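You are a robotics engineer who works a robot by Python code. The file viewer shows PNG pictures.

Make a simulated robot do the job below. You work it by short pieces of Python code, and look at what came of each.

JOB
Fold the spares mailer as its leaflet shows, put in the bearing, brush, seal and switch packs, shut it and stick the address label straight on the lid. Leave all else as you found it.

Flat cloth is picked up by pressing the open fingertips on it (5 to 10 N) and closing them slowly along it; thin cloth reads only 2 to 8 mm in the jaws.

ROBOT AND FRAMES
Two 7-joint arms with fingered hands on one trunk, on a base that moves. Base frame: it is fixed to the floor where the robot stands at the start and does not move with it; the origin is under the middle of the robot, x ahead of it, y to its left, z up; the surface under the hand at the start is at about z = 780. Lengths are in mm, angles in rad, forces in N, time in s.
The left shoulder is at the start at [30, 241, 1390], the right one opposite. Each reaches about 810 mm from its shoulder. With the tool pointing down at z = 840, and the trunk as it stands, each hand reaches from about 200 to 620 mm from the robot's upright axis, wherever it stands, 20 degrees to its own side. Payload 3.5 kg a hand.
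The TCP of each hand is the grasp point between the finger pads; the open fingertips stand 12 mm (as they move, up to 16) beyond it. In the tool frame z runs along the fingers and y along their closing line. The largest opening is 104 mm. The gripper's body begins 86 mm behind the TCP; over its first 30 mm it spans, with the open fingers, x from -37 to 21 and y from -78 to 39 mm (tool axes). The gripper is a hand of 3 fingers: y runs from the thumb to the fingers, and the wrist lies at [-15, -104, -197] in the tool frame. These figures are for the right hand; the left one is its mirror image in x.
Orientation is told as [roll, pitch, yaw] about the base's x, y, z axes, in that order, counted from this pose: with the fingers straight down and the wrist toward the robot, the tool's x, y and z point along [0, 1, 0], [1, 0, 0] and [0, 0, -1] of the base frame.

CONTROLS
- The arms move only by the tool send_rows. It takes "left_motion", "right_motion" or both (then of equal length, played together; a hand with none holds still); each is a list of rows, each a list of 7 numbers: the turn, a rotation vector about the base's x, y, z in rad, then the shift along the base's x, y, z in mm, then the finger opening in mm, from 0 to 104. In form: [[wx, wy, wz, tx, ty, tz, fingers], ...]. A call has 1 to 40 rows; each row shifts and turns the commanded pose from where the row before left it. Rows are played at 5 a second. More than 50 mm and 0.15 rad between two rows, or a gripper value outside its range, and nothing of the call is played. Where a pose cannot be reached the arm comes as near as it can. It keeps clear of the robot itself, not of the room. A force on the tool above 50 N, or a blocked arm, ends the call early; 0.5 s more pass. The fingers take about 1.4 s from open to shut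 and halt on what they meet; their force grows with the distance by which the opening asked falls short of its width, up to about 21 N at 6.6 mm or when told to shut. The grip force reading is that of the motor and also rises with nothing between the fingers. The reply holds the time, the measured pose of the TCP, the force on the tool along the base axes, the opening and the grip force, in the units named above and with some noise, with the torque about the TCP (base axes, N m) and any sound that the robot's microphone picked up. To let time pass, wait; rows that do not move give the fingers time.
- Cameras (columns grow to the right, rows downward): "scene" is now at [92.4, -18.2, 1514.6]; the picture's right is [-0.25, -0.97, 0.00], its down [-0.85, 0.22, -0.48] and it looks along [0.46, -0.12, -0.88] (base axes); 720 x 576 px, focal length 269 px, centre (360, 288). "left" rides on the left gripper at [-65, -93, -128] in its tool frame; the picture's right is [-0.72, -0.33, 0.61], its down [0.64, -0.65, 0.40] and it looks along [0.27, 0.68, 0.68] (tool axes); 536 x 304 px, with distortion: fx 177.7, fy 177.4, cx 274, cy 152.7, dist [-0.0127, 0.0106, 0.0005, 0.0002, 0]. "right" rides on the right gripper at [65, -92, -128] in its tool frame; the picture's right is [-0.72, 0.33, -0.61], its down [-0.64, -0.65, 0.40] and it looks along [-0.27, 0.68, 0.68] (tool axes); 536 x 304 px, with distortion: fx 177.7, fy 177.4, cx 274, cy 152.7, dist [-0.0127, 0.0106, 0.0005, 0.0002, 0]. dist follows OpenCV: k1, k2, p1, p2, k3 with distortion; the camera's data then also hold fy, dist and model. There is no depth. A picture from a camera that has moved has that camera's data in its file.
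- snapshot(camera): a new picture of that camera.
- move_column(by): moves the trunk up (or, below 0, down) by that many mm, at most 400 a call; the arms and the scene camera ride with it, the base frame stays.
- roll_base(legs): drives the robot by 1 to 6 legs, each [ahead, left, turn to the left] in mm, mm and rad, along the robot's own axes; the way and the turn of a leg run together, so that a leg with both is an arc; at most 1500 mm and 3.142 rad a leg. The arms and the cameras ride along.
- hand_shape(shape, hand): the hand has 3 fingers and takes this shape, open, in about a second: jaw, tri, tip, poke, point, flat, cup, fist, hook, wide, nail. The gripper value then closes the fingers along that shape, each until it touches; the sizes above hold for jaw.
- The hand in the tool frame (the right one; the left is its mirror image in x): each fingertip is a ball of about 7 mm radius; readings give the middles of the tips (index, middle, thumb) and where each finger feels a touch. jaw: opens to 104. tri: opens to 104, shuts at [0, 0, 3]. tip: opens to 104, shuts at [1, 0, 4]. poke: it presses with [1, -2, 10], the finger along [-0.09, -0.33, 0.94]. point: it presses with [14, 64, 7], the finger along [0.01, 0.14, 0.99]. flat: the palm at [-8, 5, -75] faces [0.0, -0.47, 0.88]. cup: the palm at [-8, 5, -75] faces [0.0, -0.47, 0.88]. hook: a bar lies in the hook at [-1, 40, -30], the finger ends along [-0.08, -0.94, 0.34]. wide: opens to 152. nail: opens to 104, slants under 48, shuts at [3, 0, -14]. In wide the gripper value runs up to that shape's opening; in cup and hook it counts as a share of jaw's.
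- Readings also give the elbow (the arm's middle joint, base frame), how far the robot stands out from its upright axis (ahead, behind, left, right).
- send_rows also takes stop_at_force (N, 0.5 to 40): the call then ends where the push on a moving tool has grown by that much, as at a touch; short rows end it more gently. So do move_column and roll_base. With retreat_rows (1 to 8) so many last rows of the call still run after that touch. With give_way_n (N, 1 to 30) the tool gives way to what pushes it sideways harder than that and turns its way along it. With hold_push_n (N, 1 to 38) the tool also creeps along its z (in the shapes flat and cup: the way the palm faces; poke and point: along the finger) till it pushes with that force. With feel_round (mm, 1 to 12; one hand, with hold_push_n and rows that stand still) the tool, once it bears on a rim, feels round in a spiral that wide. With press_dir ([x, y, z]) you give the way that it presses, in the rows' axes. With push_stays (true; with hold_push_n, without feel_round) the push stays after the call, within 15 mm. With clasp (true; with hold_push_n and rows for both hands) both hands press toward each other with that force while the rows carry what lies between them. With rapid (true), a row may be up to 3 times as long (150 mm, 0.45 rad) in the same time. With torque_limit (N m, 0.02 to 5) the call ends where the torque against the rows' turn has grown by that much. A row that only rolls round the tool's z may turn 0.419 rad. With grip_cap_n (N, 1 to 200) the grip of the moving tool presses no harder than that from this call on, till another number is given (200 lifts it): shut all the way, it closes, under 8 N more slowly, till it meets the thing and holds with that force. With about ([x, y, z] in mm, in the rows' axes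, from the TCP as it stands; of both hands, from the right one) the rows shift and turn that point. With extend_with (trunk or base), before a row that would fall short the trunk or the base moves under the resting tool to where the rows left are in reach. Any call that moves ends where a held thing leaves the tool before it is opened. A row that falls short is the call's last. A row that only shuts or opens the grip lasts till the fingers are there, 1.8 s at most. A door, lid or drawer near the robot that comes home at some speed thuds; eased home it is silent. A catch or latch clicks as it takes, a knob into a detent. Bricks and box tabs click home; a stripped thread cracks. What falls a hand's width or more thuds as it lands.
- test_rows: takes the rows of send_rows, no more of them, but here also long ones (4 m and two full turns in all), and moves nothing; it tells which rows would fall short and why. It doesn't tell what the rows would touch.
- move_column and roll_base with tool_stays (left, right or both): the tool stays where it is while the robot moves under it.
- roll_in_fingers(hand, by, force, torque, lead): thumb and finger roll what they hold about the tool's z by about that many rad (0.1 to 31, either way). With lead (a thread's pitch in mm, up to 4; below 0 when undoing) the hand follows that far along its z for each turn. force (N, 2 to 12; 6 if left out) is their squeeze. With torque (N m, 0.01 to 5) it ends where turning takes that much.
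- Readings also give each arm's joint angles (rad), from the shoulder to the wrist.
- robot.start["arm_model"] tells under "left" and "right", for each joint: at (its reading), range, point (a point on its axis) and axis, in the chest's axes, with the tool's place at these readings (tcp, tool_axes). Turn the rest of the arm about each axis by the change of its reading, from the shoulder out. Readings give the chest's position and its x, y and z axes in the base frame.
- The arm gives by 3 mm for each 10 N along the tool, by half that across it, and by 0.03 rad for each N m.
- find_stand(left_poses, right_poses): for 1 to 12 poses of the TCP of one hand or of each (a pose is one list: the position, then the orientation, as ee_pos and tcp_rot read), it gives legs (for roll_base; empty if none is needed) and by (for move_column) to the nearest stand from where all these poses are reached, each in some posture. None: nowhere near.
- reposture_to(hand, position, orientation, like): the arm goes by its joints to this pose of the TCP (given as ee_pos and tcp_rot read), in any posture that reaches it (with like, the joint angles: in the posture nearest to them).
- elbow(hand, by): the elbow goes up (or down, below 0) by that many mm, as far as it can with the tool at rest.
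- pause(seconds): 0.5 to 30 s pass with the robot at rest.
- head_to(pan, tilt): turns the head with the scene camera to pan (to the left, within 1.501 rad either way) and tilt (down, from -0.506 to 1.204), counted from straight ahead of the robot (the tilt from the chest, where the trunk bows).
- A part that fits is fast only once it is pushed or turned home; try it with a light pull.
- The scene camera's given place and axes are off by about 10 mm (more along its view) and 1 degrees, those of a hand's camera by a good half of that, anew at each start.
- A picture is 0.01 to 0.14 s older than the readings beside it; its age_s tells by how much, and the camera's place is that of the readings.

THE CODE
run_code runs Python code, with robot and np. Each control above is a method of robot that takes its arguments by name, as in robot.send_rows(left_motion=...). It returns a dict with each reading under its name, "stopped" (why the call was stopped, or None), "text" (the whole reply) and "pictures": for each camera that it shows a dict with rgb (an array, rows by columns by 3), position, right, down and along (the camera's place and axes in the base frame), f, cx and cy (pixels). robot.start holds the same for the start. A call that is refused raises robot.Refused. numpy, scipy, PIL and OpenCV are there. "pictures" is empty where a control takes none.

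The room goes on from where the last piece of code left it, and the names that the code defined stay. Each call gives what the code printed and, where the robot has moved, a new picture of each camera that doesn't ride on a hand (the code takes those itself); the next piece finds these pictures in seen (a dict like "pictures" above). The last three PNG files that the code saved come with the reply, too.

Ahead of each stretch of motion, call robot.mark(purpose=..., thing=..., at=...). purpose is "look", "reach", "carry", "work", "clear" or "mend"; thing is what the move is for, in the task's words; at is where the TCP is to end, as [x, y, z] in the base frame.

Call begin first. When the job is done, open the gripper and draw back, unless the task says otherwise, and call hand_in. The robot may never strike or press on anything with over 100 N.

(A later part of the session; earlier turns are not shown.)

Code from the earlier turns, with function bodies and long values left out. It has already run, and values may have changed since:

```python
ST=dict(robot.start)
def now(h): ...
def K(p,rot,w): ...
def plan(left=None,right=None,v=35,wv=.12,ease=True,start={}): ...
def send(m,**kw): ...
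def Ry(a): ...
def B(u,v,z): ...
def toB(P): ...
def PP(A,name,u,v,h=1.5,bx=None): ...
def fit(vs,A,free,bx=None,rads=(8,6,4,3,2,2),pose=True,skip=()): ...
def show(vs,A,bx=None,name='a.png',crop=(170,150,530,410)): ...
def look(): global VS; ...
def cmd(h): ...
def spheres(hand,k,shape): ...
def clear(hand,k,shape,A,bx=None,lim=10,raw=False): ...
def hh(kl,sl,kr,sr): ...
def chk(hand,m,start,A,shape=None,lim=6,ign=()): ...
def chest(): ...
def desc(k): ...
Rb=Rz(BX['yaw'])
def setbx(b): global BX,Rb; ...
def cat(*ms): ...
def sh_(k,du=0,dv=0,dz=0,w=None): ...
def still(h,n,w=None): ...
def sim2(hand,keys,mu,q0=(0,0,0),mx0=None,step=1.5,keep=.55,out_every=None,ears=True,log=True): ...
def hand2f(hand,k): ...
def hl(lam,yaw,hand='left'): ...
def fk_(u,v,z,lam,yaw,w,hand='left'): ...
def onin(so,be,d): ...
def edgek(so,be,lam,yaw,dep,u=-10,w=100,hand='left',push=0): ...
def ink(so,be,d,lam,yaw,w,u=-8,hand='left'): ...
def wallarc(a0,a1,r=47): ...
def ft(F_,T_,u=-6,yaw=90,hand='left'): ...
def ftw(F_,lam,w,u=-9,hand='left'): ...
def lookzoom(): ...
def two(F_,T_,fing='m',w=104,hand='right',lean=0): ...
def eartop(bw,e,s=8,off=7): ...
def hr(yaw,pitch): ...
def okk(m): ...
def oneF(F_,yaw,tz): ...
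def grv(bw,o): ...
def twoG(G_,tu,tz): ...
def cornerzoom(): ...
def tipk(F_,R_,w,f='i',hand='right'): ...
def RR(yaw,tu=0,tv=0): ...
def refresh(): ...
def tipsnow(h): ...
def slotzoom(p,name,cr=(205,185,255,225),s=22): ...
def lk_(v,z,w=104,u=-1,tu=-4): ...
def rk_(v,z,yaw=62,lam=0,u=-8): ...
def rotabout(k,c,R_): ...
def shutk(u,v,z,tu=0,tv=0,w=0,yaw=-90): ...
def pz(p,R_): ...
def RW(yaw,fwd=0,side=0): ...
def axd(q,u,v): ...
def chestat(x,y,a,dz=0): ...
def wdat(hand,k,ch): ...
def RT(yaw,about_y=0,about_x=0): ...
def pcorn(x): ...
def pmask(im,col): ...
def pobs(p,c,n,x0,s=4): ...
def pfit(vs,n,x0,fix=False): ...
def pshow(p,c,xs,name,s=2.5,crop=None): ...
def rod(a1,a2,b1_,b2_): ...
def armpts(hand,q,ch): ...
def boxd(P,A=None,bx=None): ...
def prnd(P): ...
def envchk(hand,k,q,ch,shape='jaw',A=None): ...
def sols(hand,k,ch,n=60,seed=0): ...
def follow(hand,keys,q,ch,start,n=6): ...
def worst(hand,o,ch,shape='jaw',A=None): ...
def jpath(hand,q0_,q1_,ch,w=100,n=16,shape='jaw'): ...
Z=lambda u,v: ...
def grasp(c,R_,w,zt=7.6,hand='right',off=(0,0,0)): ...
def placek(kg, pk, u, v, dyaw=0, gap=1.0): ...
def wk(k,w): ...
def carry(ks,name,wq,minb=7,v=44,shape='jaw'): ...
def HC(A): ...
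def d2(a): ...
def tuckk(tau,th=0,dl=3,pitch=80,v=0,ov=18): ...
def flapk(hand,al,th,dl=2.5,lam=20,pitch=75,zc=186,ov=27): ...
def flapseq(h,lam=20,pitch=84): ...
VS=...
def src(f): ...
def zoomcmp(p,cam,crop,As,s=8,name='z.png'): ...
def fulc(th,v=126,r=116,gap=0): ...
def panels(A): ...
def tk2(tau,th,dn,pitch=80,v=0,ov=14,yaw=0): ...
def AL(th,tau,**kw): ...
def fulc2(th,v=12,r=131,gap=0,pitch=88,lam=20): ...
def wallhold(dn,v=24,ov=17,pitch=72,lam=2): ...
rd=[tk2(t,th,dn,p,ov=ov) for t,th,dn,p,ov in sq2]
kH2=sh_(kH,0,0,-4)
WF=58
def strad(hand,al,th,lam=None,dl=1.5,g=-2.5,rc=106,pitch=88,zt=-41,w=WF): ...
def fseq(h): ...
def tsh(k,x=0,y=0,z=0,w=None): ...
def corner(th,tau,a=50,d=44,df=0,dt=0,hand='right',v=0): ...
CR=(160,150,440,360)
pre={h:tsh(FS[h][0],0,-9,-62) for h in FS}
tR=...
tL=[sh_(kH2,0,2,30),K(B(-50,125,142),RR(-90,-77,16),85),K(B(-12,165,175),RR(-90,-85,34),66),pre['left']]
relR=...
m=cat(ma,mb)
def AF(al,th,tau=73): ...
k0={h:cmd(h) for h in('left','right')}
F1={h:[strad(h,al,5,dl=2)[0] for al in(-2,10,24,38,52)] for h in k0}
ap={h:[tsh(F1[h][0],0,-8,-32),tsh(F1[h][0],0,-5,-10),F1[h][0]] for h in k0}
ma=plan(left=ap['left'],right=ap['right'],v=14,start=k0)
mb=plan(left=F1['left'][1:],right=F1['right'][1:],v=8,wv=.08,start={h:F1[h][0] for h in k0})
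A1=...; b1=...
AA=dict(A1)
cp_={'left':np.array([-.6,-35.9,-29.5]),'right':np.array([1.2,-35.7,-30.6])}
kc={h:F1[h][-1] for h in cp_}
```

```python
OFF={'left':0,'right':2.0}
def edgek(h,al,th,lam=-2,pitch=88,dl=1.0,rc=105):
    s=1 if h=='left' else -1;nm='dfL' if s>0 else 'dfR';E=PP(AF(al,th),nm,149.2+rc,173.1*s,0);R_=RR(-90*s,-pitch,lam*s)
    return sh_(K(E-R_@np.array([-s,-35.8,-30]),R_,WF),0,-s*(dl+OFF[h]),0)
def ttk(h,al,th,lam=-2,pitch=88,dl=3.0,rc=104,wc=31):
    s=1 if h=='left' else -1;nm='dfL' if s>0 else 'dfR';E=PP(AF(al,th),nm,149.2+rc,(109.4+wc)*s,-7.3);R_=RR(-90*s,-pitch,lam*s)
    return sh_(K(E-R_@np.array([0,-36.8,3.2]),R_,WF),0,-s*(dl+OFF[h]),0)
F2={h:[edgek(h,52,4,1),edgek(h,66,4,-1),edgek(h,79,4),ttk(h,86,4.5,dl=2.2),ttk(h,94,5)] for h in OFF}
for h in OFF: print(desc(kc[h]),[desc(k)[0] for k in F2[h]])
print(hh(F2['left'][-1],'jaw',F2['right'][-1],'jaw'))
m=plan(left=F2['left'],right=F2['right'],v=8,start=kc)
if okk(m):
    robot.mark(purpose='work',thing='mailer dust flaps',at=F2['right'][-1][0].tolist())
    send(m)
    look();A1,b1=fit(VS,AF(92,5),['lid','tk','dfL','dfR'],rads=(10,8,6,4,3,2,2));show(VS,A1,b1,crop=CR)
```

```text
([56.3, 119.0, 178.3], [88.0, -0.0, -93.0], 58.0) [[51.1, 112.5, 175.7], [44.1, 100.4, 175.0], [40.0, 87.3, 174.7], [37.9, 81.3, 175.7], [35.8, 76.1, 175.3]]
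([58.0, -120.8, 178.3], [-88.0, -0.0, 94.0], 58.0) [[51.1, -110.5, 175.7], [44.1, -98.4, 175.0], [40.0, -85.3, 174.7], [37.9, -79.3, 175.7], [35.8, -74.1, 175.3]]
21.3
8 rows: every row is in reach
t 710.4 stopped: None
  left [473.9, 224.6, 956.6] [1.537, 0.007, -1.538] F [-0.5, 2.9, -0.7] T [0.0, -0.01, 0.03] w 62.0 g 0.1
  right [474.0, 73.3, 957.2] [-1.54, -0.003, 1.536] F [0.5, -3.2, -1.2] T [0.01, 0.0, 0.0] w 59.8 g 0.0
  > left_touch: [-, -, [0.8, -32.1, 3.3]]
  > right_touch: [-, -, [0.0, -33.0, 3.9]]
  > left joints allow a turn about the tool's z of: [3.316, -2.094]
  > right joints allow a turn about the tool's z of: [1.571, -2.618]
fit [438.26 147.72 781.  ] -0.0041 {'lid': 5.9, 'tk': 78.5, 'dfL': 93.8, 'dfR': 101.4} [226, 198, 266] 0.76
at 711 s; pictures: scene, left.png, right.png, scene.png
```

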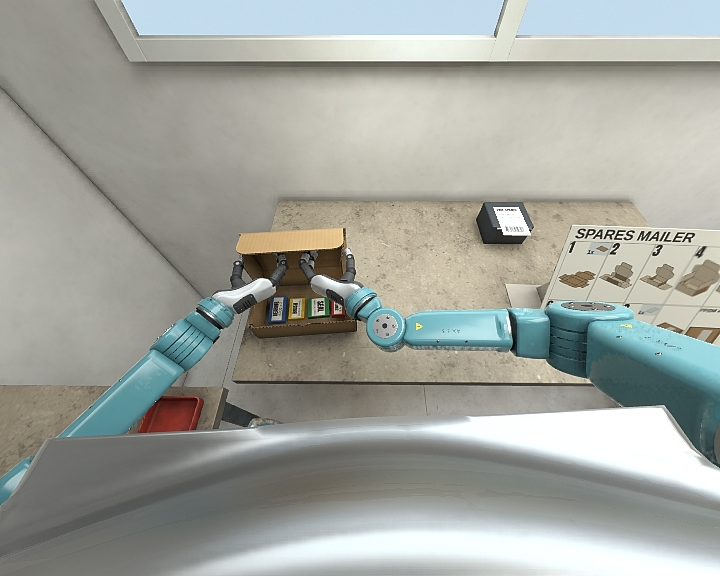

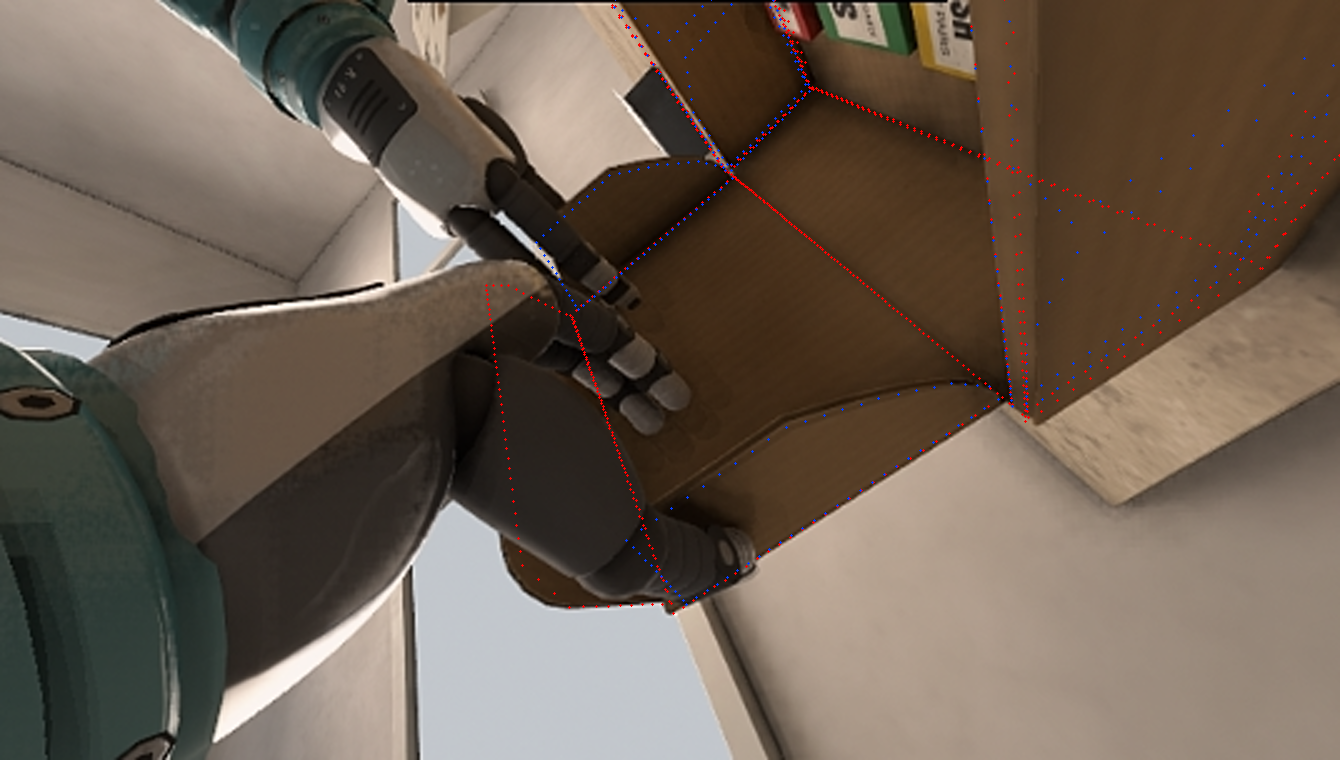

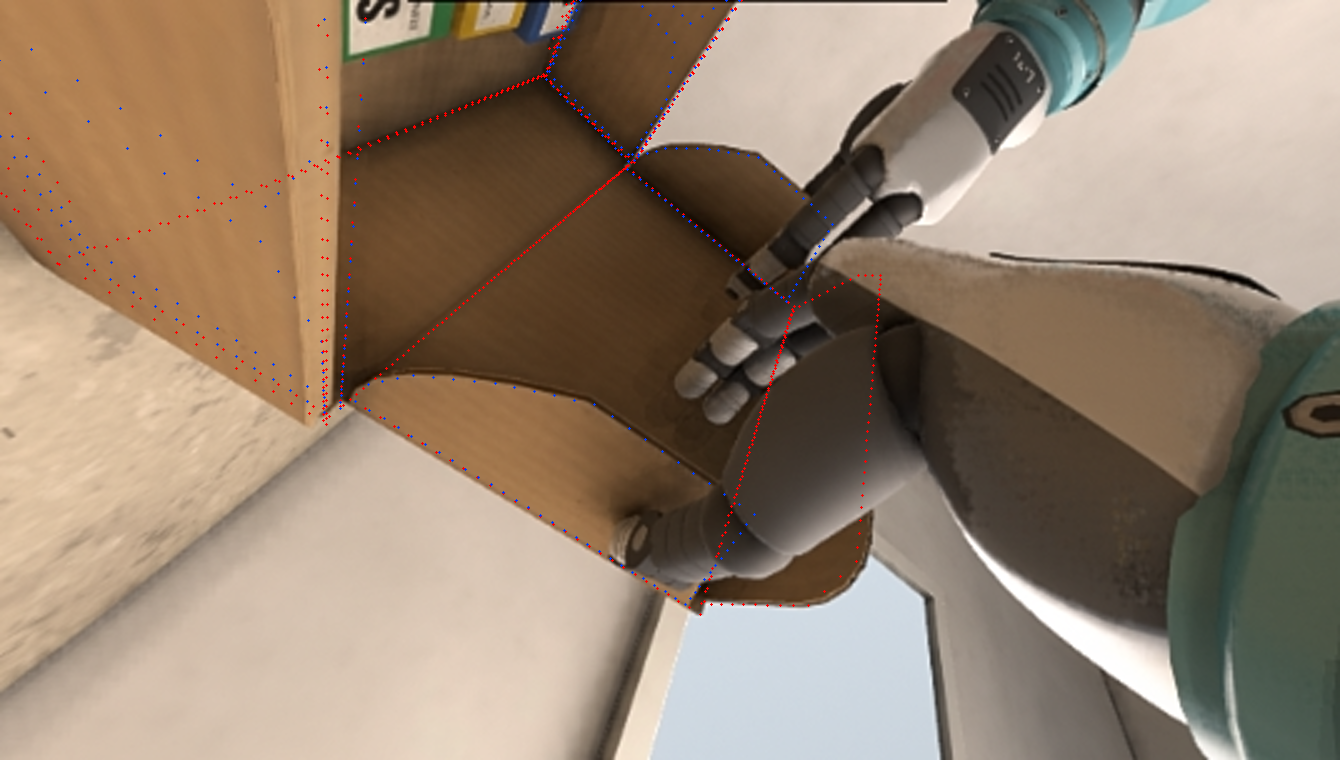

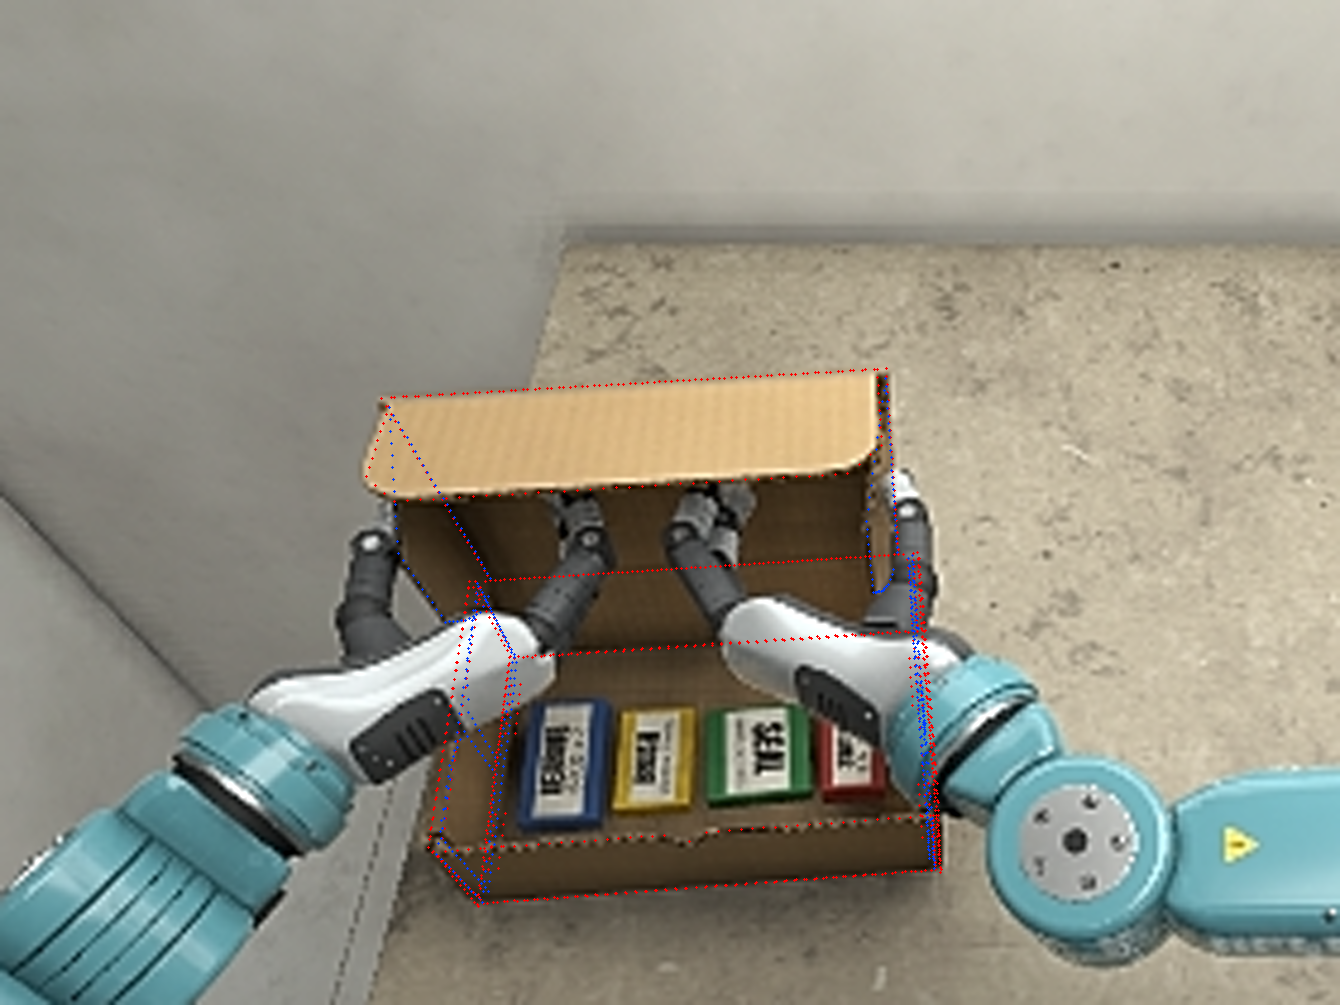

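```python
setbx(b1);AA=dict(A1,tk=76)
def AF(al,th,tau=76): return dict(AA,lid=90-AA['bw']+th,tk=tau,dfL=al,dfR=al)
kc={h:F2[h][-1] for h in OFF};H_=HC(AA)
def lower(h,dth,dp):
    k=kc[h];t=np.array([0,-36.8,3.2]);c=k[0]+k[1]@t;Hc=B(H_[0],toB(c)[1],H_[1])
    c2=Hc+Rb@Ry(np.radians(-dth))@Rb.T@(c-Hc);R_=Rb@Ry(np.radians(-dp))@Rb.T@k[1]
    return K(c2-R_@t,R_,WF)
F3={h:[lower(h,a,p) for a,p in((10,3),(20,6),(30,9),(39,11))] for h in OFF}
for h in OFF:
    print([desc(k) for k in F3[h]]);print(clear(h,F3[h][-1],'jaw',AF(97,43.5),lim=25))
m=plan(left=F3['left'],right=F3['right'],v=9,start=kc)
if okk(m):
    robot.mark(purpose='work',thing='mailer lid',at=F3['right'][-1][0].tolist())
    send(m)
    look();A1,b1=fit(VS,AF(96,41),['lid','tk','dfL','dfR'],rads=(12,10,8,6,4,3,2,2));show(VS,A1,b1,crop=CR)
```

```text
[([17.7, 76.9, 166.4], [91.0, -0.0, -88.0], 58.0), ([2.6, 76.9, 154.7], [94.0, -0.0, -88.0], 58.0), ([-10.2, 76.9, 140.6], [97.0, -0.0, -88.0], 58.0), ([-19.5, 76.9, 126.2], [99.0, -0.0, -88.0], 58.0)]
{'fw': (17.4, [-8, 30, -76]), 'lid': (16.1, [11, 36, 4]), 'tk': (10.2, [13, 45, -59]), 'feL': (24.1, [-5, -28, -65]), 'soL': (22.1, [-5, -30, -58]), 'spL': (20.3, [-5, -30, -58]), 'siL': (20.3, [-5, -30, -58]), 'dfL': (-0.7, [0, -37, 2]), 'table': (15.3, [-71, -110, -141])}
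[([18.3, -73.3, 166.5], [-91.0, -0.0, 88.0], 58.0), ([3.2, -73.3, 155.0], [-94.0, -0.0, 88.0], 58.0), ([-9.7, -73.3, 141.0], [-97.0, -0.0, 88.0], 58.0), ([-19.1, -73.3, 126.7], [-99.0, -0.0, 88.0], 58.0)]
{'fw': (17.7, [8, 30, -76]), 'lid': (15.7, [-11, 36, 4]), 'tk': (9.8, [-13, 45, -59]), 'soR': (23.9, [5, -30, -58]), 'spR': (21.6, [5, -30, -58]), 'siR': (21.6, [5, -30, -58]), 'dfR': (-4.4, [0, -37, 2]), 'table': (16.0, [71, -110, -141])}
10 rows: every row is in reach
t 713.8 stopped: None
  left [419.0, 224.4, 908.5] [1.725, -0.007, -1.536] F [-0.4, -0.3, -0.3] T [0.02, 0.02, -0.02] w 57.9 g 0.0
  right [419.8, 73.6, 908.2] [-1.732, -0.009, 1.54] F [0.8, -0.1, -0.4] T [0.0, -0.01, -0.02] w 57.1 g 0.0
  > left joints allow a turn about the tool's z of: [3.84, -2.094]
  > right joints allow a turn about the tool's z of: [0.873, -2.094]
fit [439.01 150.2  781.  ] -0.005 {'lid': 39.3, 'tk': 75.6, 'dfL': 104.4, 'dfR': 104.2} [182, 137, 165] 0.69
at 714 s; pictures: scene, left.png, right.png, scene.png
```

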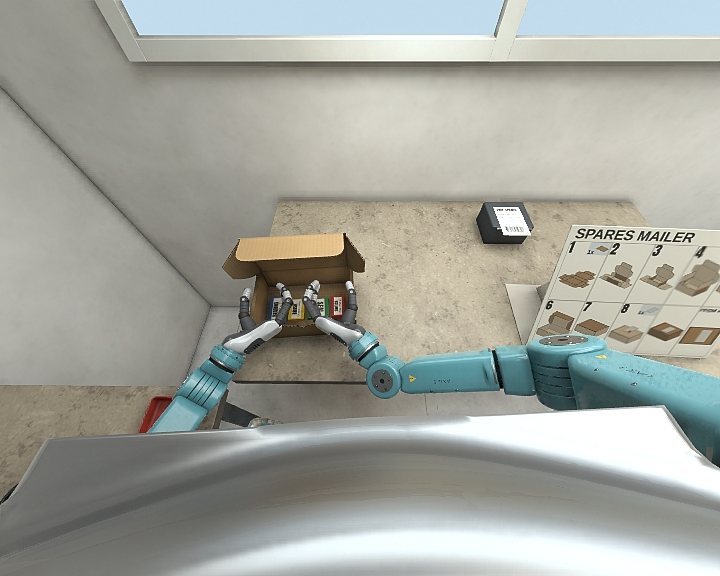

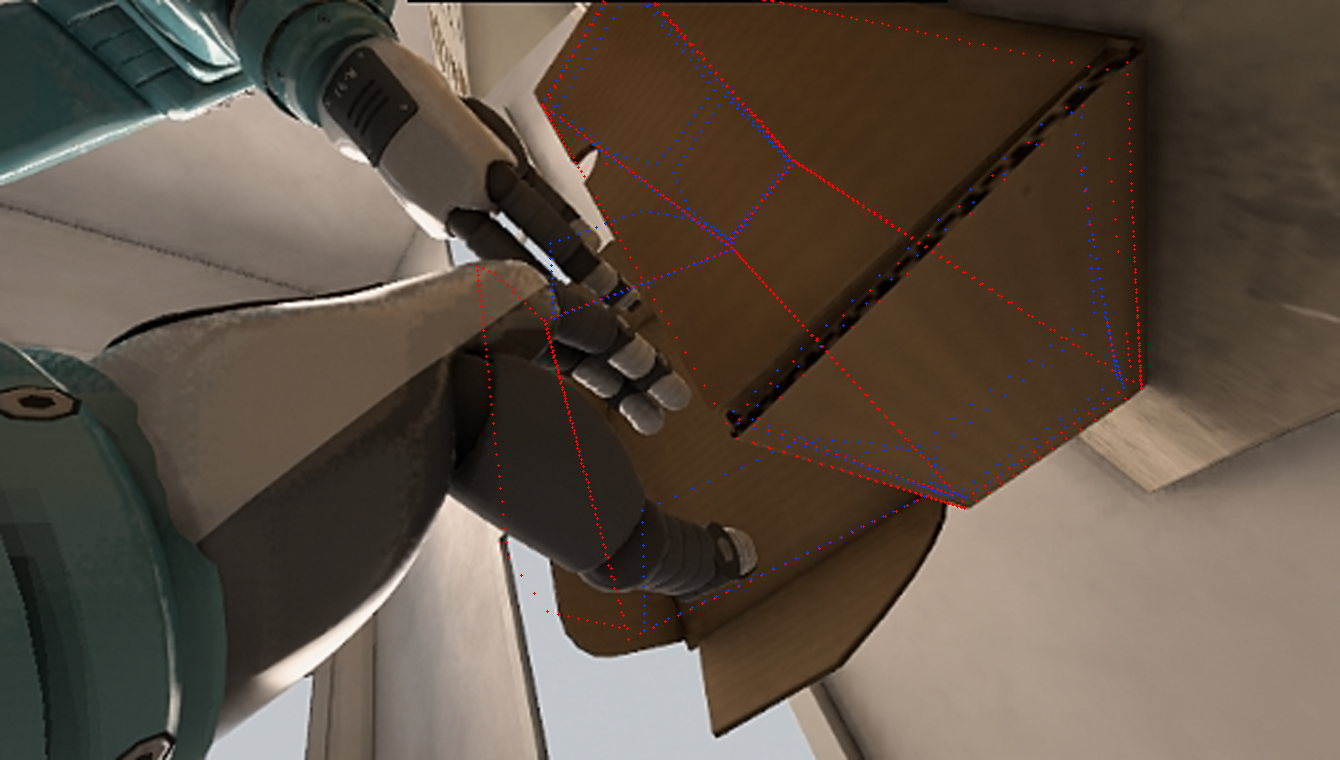

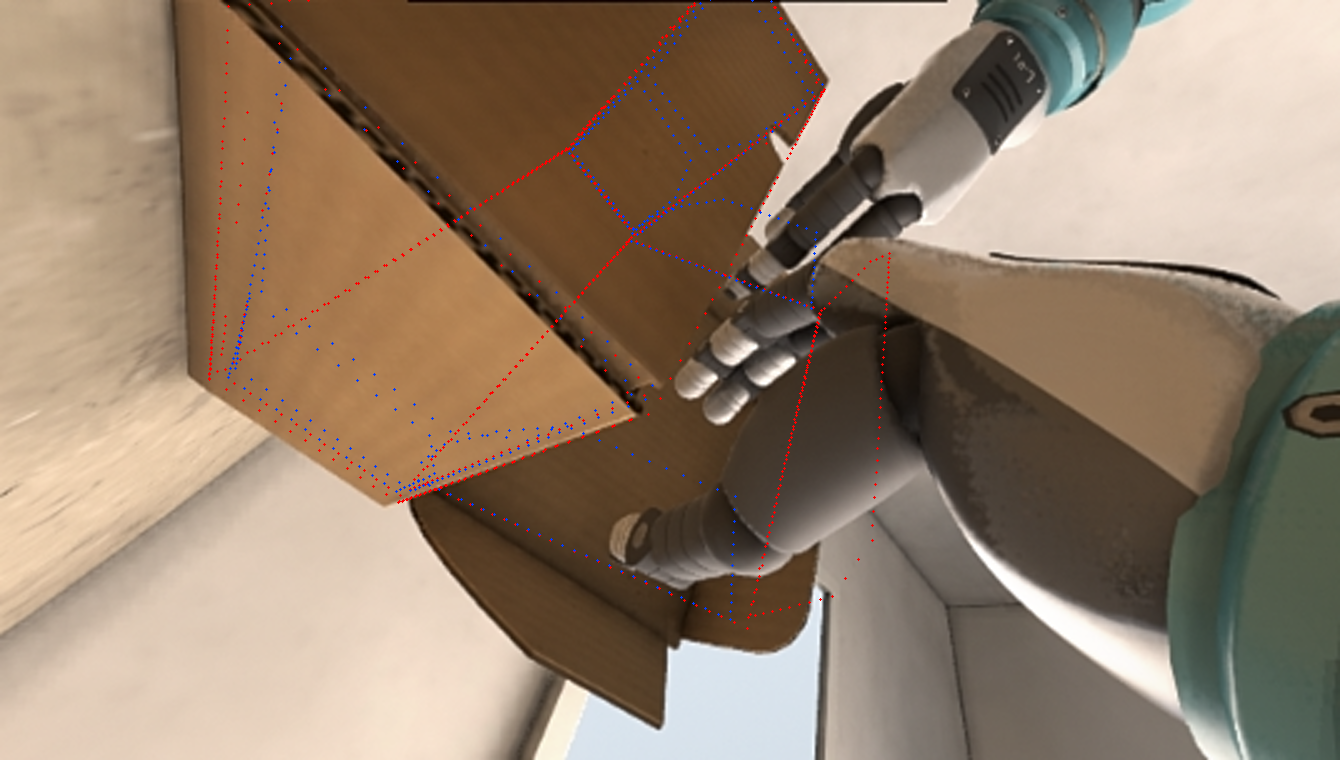

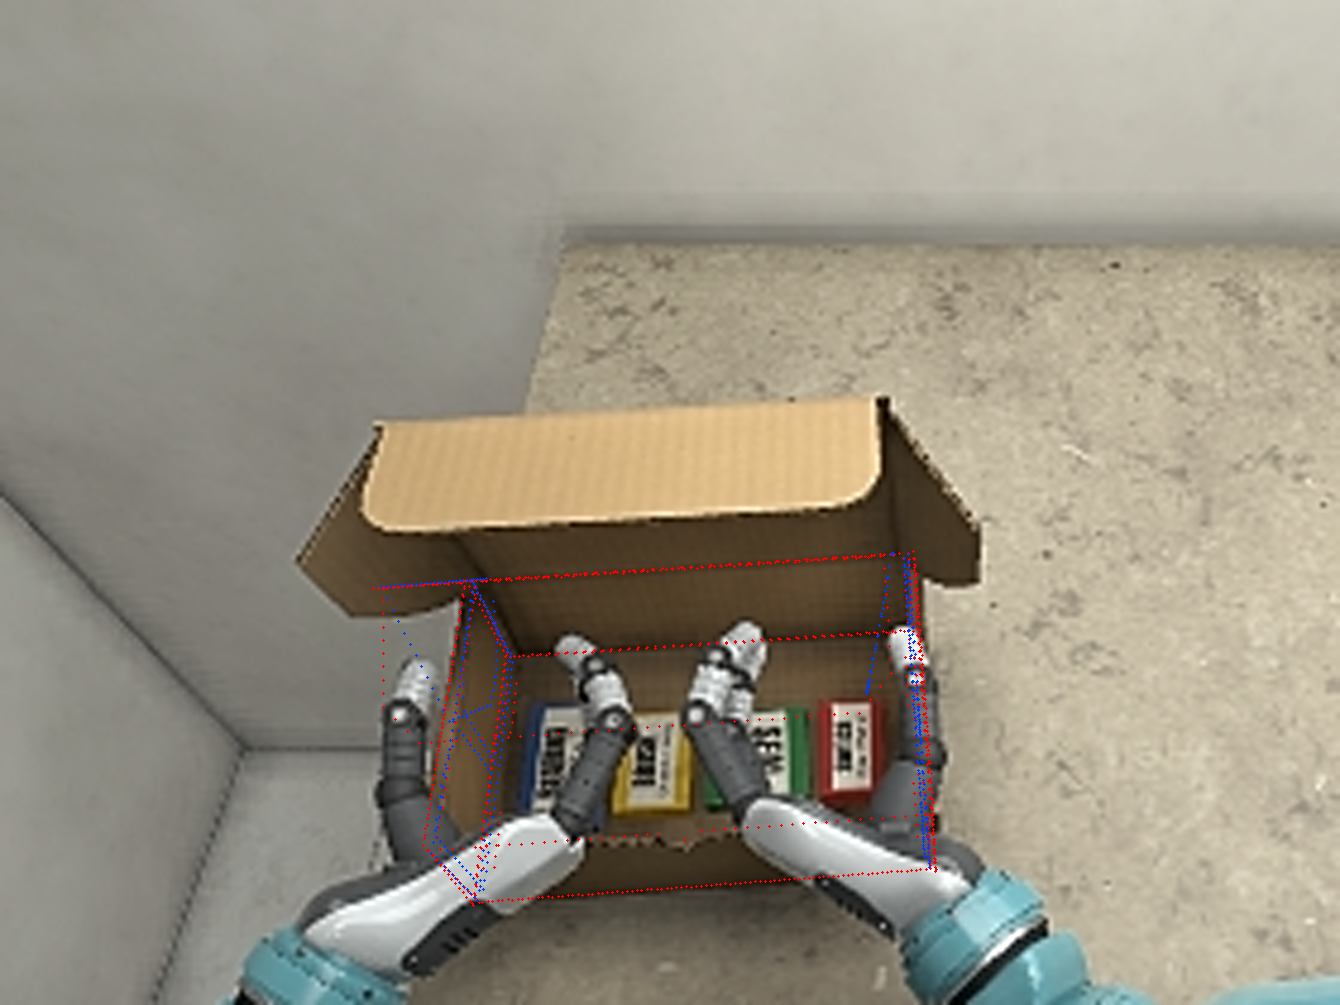

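```python
A1,b1=fit(VS,AF(50,11),['lid','tk','dfL','dfR'],rads=(14,12,10,8,6,4,3,2,2));show(VS,A1,b1,crop=CR)
print(desc(cmd('left')),desc(cmd('right')),ST['left_joint angles'],ST['right_joint angles'])
```

```text
fit [438.33 150.   781.  ] -0.0088 {'lid': 10.8, 'tk': 77.0, 'dfL': 50.8, 'dfR': 51.3} [161, 172, 311] 0.5
([-18.9, 76.3, 126.5], [99.0, -0.0, -88.0], 58.0) ([-18.6, -73.8, 126.5], [-99.0, -1.0, 88.0], 58.0) [-0.243, 0.4, -0.25, 1.655, -0.316, 0.543, -1.072] [0.644, 0.278, -1.717, 1.429, -1.499, -0.974, 0.553]
at 714 s; pictures: scene, left.png, right.png, scene.png
```

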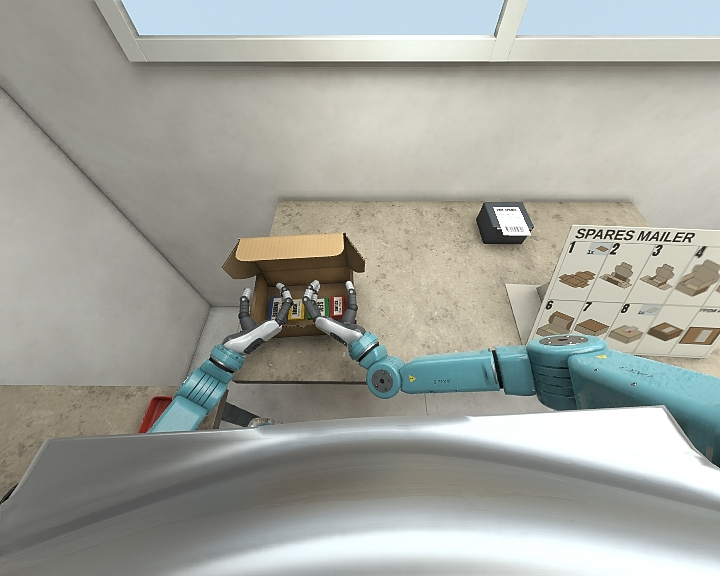

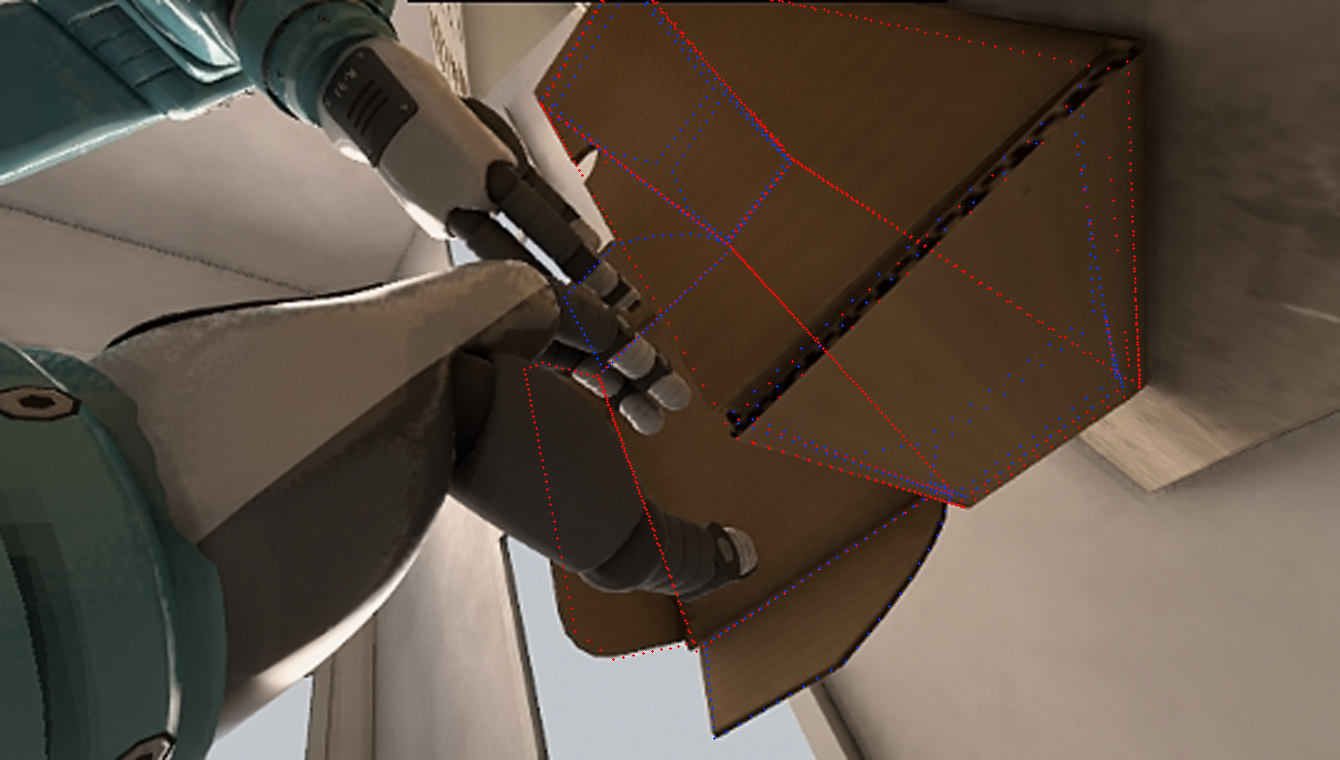

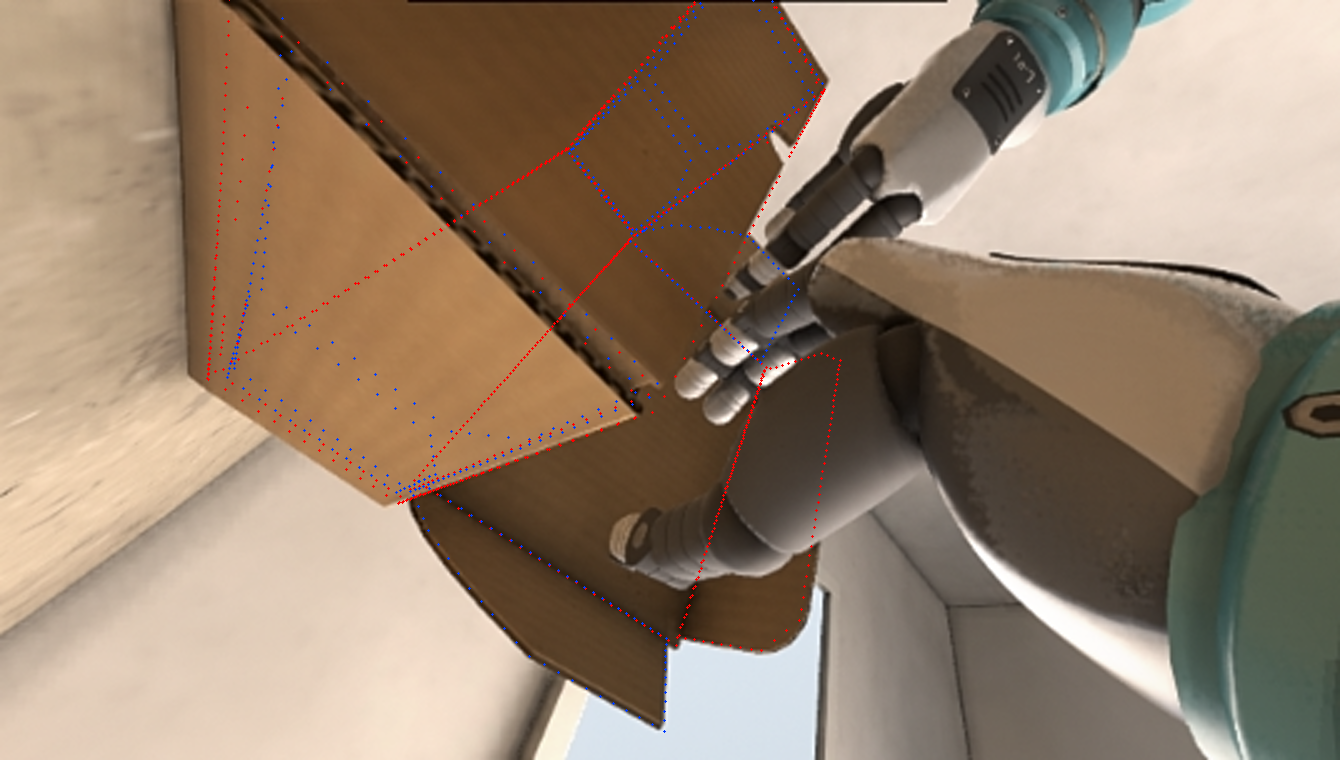

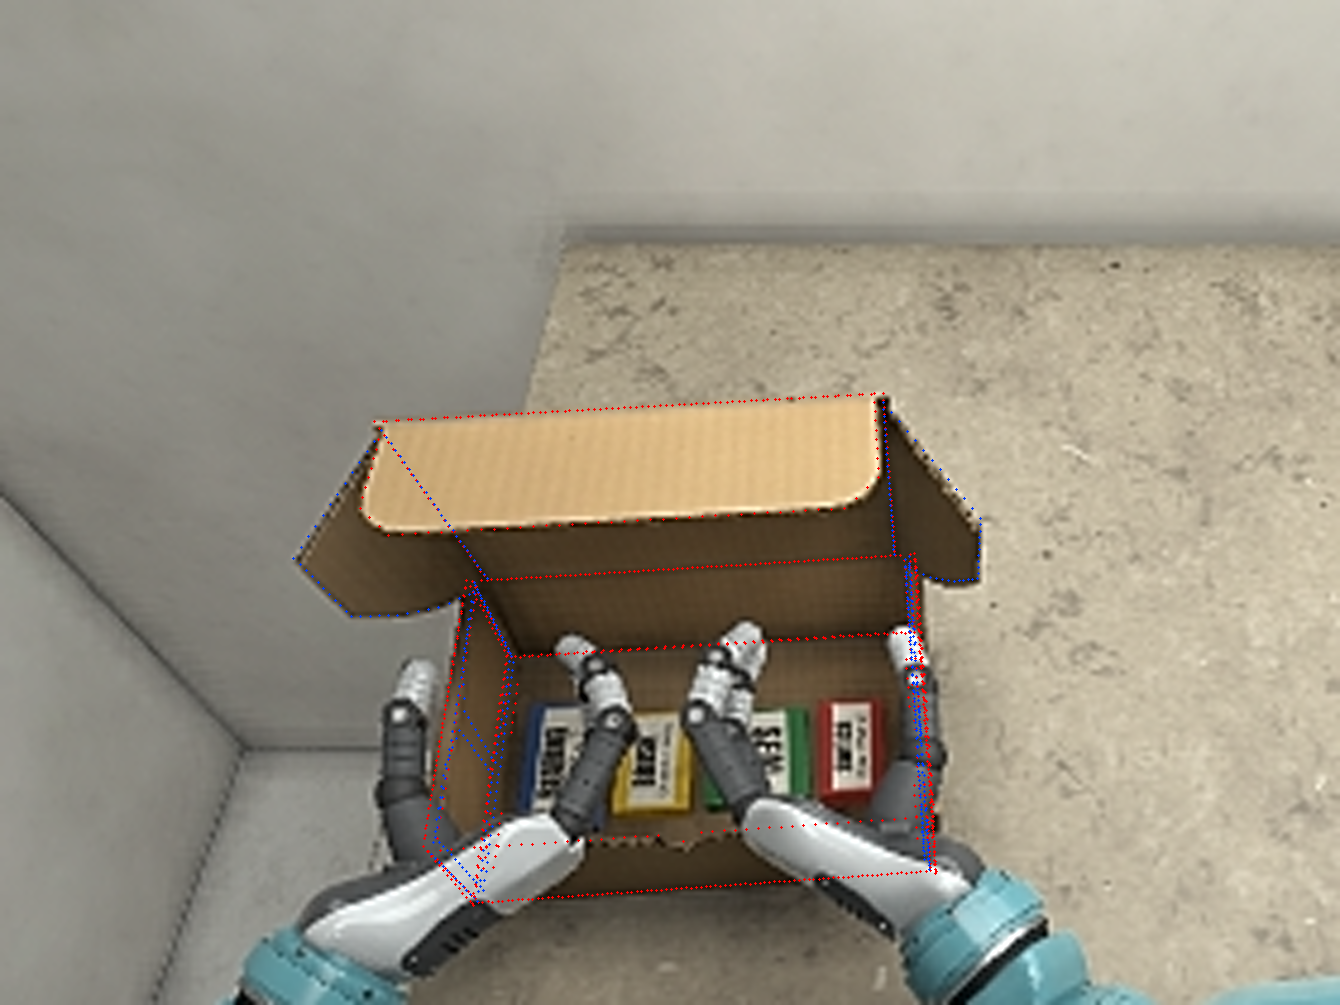

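```python
setbx(b1);AA=dict(A1)
def pk(h,al,th,lam,pitch,w=0,rc=106,wc=35):
    s=1 if h=='left' else -1;nm='dfL' if s>0 else 'dfR';E=PP(AF(al,th),nm,149.2+rc,(109.4+wc)*s,1.5);R_=RR(-90*s,-pitch,lam*s)
    return K(E-R_@np.array([0,-.5,3.5]),R_,w)
k0={h:cmd(h) for h in OFF}
G={h:pk(h,51,9.3,30,82,34) for h in OFF}
ap={}
for h in OFF:
    s=1 if h=='left' else -1
    ap[h]=[K(B(-22,112*s,148),RR(-90*s,-92,10*s),50),K(B(-17,150*s,172),RR(-90*s,-85,24*s),40),tsh(G[h],0,-4,-32,34),G[h]]
    print([desc(k) for k in ap[h]])
ma=plan(left=ap['left'],right=ap['right'],v=22,start=k0)
for h in OFF: chk(h,ma,k0[h],AA,'jaw',lim=9)
sq=[(65,8,23,82),(80,7,16,82),(95,8,10,82),(95,20,10,85),(95,33,10,89),(95,45,10,93)]
F4={h:[pk(h,*x) for x in sq] for h in OFF}
for k,x in zip(F4['left'],sq): print(desc(k),clear('left',k,'jaw',AF(x[0],x[1]),lim=26))
S_,rs,Pt=spheres('left',F4['left'][-1],'jaw');i=(S_[:,2]-rs).argmin();print('left lowest',S_[i].round(),rs[i])
mb=plan(left=F4['left'],right=F4['right'],v=10,start={h:wk(G[h],0) for h in OFF});okk(cat(ma,mb))
for h in OFF:
    o=follow(h,ap[h]+F4[h],np.array(ST[h+'_joint angles']),chest(),k0[h],3);print(h,worst(h,o,chest()))
```

```text
[([-22.0, 112.0, 148.0], [92.0, 0.0, -100.0], 50.0), ([-17.0, 150.0, 172.0], [85.0, -2.0, -114.0], 40.0), ([5.5, 152.2, 178.6], [83.0, -4.0, -120.0], 34.0), ([31.0, 132.7, 175.0], [83.0, -4.0, -120.0], 34.0)]
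[([-22.0, -112.0, 148.0], [-92.0, 0.0, 100.0], 50.0), ([-17.0, -150.0, 172.0], [-85.0, -2.0, 114.0], 40.0), ([5.5, -152.2, 178.6], [-83.0, -4.0, 120.0], 34.0), ([31.0, -132.7, 175.0], [-83.0, -4.0, 120.0], 34.0)]
([28.7, 125.1, 175.4], [83.0, -3.0, -113.0], 0.0) {'lid': (23.5, [11, 7, 4]), 'tk': (25.4, [13, 42, -30]), 'dfL': (-2.3, [11, 7, 4])}
([27.6, 116.0, 175.9], [82.0, -2.0, -106.0], 0.0) {'lid': (24.7, [11, 7, 4]), 'dfL': (-2.0, [0, -8, 3])}
([25.4, 106.5, 175.0], [82.0, -1.0, -100.0], 0.0) {'lid': (24.1, [11, 7, 4]), 'tk': (25.9, [13, 41, -37]), 'dfL': (-2.1, [0, -8, 3])}
([5.7, 106.5, 162.4], [85.0, -1.0, -100.0], 0.0) {'lid': (22.5, [11, 7, 4]), 'tk': (18.2, [13, 41, -43]), 'dfL': (-2.1, [0, -8, 3])}
([-12.3, 106.5, 144.3], [89.0, -0.0, -100.0], 0.0) {'lid': (20.9, [11, 7, 4]), 'tk': (9.4, [13, 40, -50]), 'dfL': (-2.1, [0, -8, 3])}
([-24.9, 106.5, 124.5], [93.0, 1.0, -100.0], 0.0) {'lid': (19.6, [11, 7, 4]), 'tk': (1.3, [13, 40, -50]), 'dfL': (-2.1, [0, -8, 3])}
left lowest [300. 391. 828.] 18.0
21 rows: every row is in reach
left ({'leaf': 554, 'box': -11, 'prn': 618}, [-2, 458, 1039], [-0.2, 0.66, -0.29, 1.63, -0.38, 0.65, -0.77], np.float64(0.0))
right ({'leaf': 127, 'box': -11, 'prn': 310}, [182, -324, 1058], [0.75, 0.49, -1.77, 1.61, -1.54, -0.77, 0.72], np.float64(0.3))
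at 714 s; pictures: scene
```

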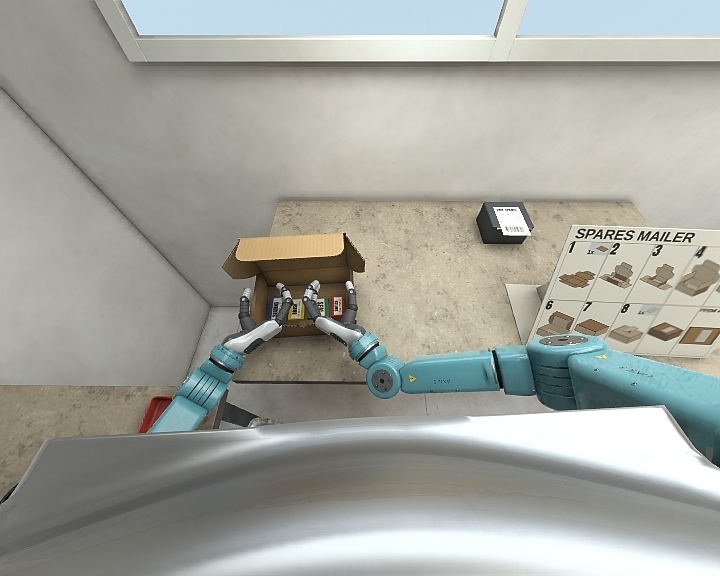

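```python
G={h:pk(h,51,9.3,30,82,34,rc=101) for h in OFF}
for h in OFF: ap[h][2:]=[tsh(G[h],0,-4,-32,34),G[h]]
ma=plan(left=ap['left'],right=ap['right'],v=22,start=k0)
F4={h:[pk(h,*x,rc=101) for x in sq] for h in OFF}
mb=plan(left=F4['left'][:3],right=F4['right'][:3],v=8,start={h:wk(G[h],0) for h in OFF})
if okk(ma):
    robot.mark(purpose='mend',thing='mailer dust flaps',at=G['right'][0].tolist())
    send(ma)
    if ST.get('stopped') is None and max(np.linalg.norm(ST[h+'_wrist_force']) for h in OFF)<4:
        send({**still('left',1,0),**still('right',1,0)},grip_cap_n=14)
        if all(0.5<ST[h+'_width']<9 or ST[h+'_grip_force']>5 for h in OFF) and okk(mb):
            robot.mark(purpose='work',thing='mailer dust flaps',at=F4['right'][2][0].tolist())
            send(mb)
    look();A1,b1=fit(VS,AF(94,8),['lid','tk','dfL','dfR'],rads=(10,8,6,4,3,2,2));show(VS,A1,b1,crop=CR)
```

```text
9 rows: every row is in reach
t 716.0 stopped: None
  left [471.2, 282.5, 951.9] [1.453, -0.068, -2.101] F [0.1, -0.3, 0.0] T [-0.02, -0.01, -0.01] w 34.0 g 0.1
  right [469.4, 16.0, 950.8] [-1.447, -0.071, 2.079] F [0.1, 0.2, -0.3] T [-0.03, 0.01, -0.03] w 36.0 g 0.0
  > left joints allow a turn about the tool's z of: [1.047, -2.967]
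  > right joints allow a turn about the tool's z of: [4.363, -0.349]
t 718.3 stopped: None
  left [471.0, 282.2, 951.7] [1.453, -0.066, -2.105] F [0.5, -1.3, -0.4] T [0.06, -0.01, -0.04] w 0.2 g 14.0
  right [469.7, 16.4, 950.7] [-1.447, -0.071, 2.079] F [0.2, 1.4, -0.1] T [-0.02, -0.02, 0.09] w 3.2 g 13.8
  > left_mean force: [-0.02, -0.43, 0.2]
  > left_touch: [[-4.7, 1.4, 3.8], [11.3, 3.7, 6.1], [-0.7, -1.9, 2.1]]
  > right_mean force: [0.0, 0.14, -0.18]
  > right_touch: [[4.8, -2.4, 4.3], [-11.7, 2.5, 4.1], [0.4, -5.1, 1.2]]
  > left joints allow a turn about the tool's z of: [1.047, -2.967]
  > right joints allow a turn about the tool's z of: [4.363, -0.349]
5 rows: every row is in reach
t 720.0 stopped: None
  left [465.6, 257.9, 950.1] [1.436, -0.019, -1.746] F [0.5, 3.1, 0.5] T [0.02, -0.02, 0.05] w 0.2 g 14.3
  right [464.0, 43.2, 952.2] [-1.429, -0.02, 1.731] F [0.3, -3.6, -0.3] T [0.0, -0.03, -0.04] w 2.6 g 13.7
  > left_touch: [[-5.8, 1.0, 3.2], [10.9, 1.7, 4.2], [-0.2, -1.6, 3.4]]
  > right_touch: [[6.2, -0.3, 1.2], [-11.9, -0.9, 1.7], [0.3, -3.8, 2.9]]
  > left joints allow a turn about the tool's z of: [0.524, -2.443]
  > right joints allow a turn about the tool's z of: [2.618, -3.316]
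fit [438.61 149.26 781.  ] -0.0133 {'lid': 8.3, 'tk': 77.3, 'dfL': 87.7, 'dfR': 94.7} [300, 222, 359] 0.81
at 720 s; pictures: scene, left.png, right.png, scene.png
```

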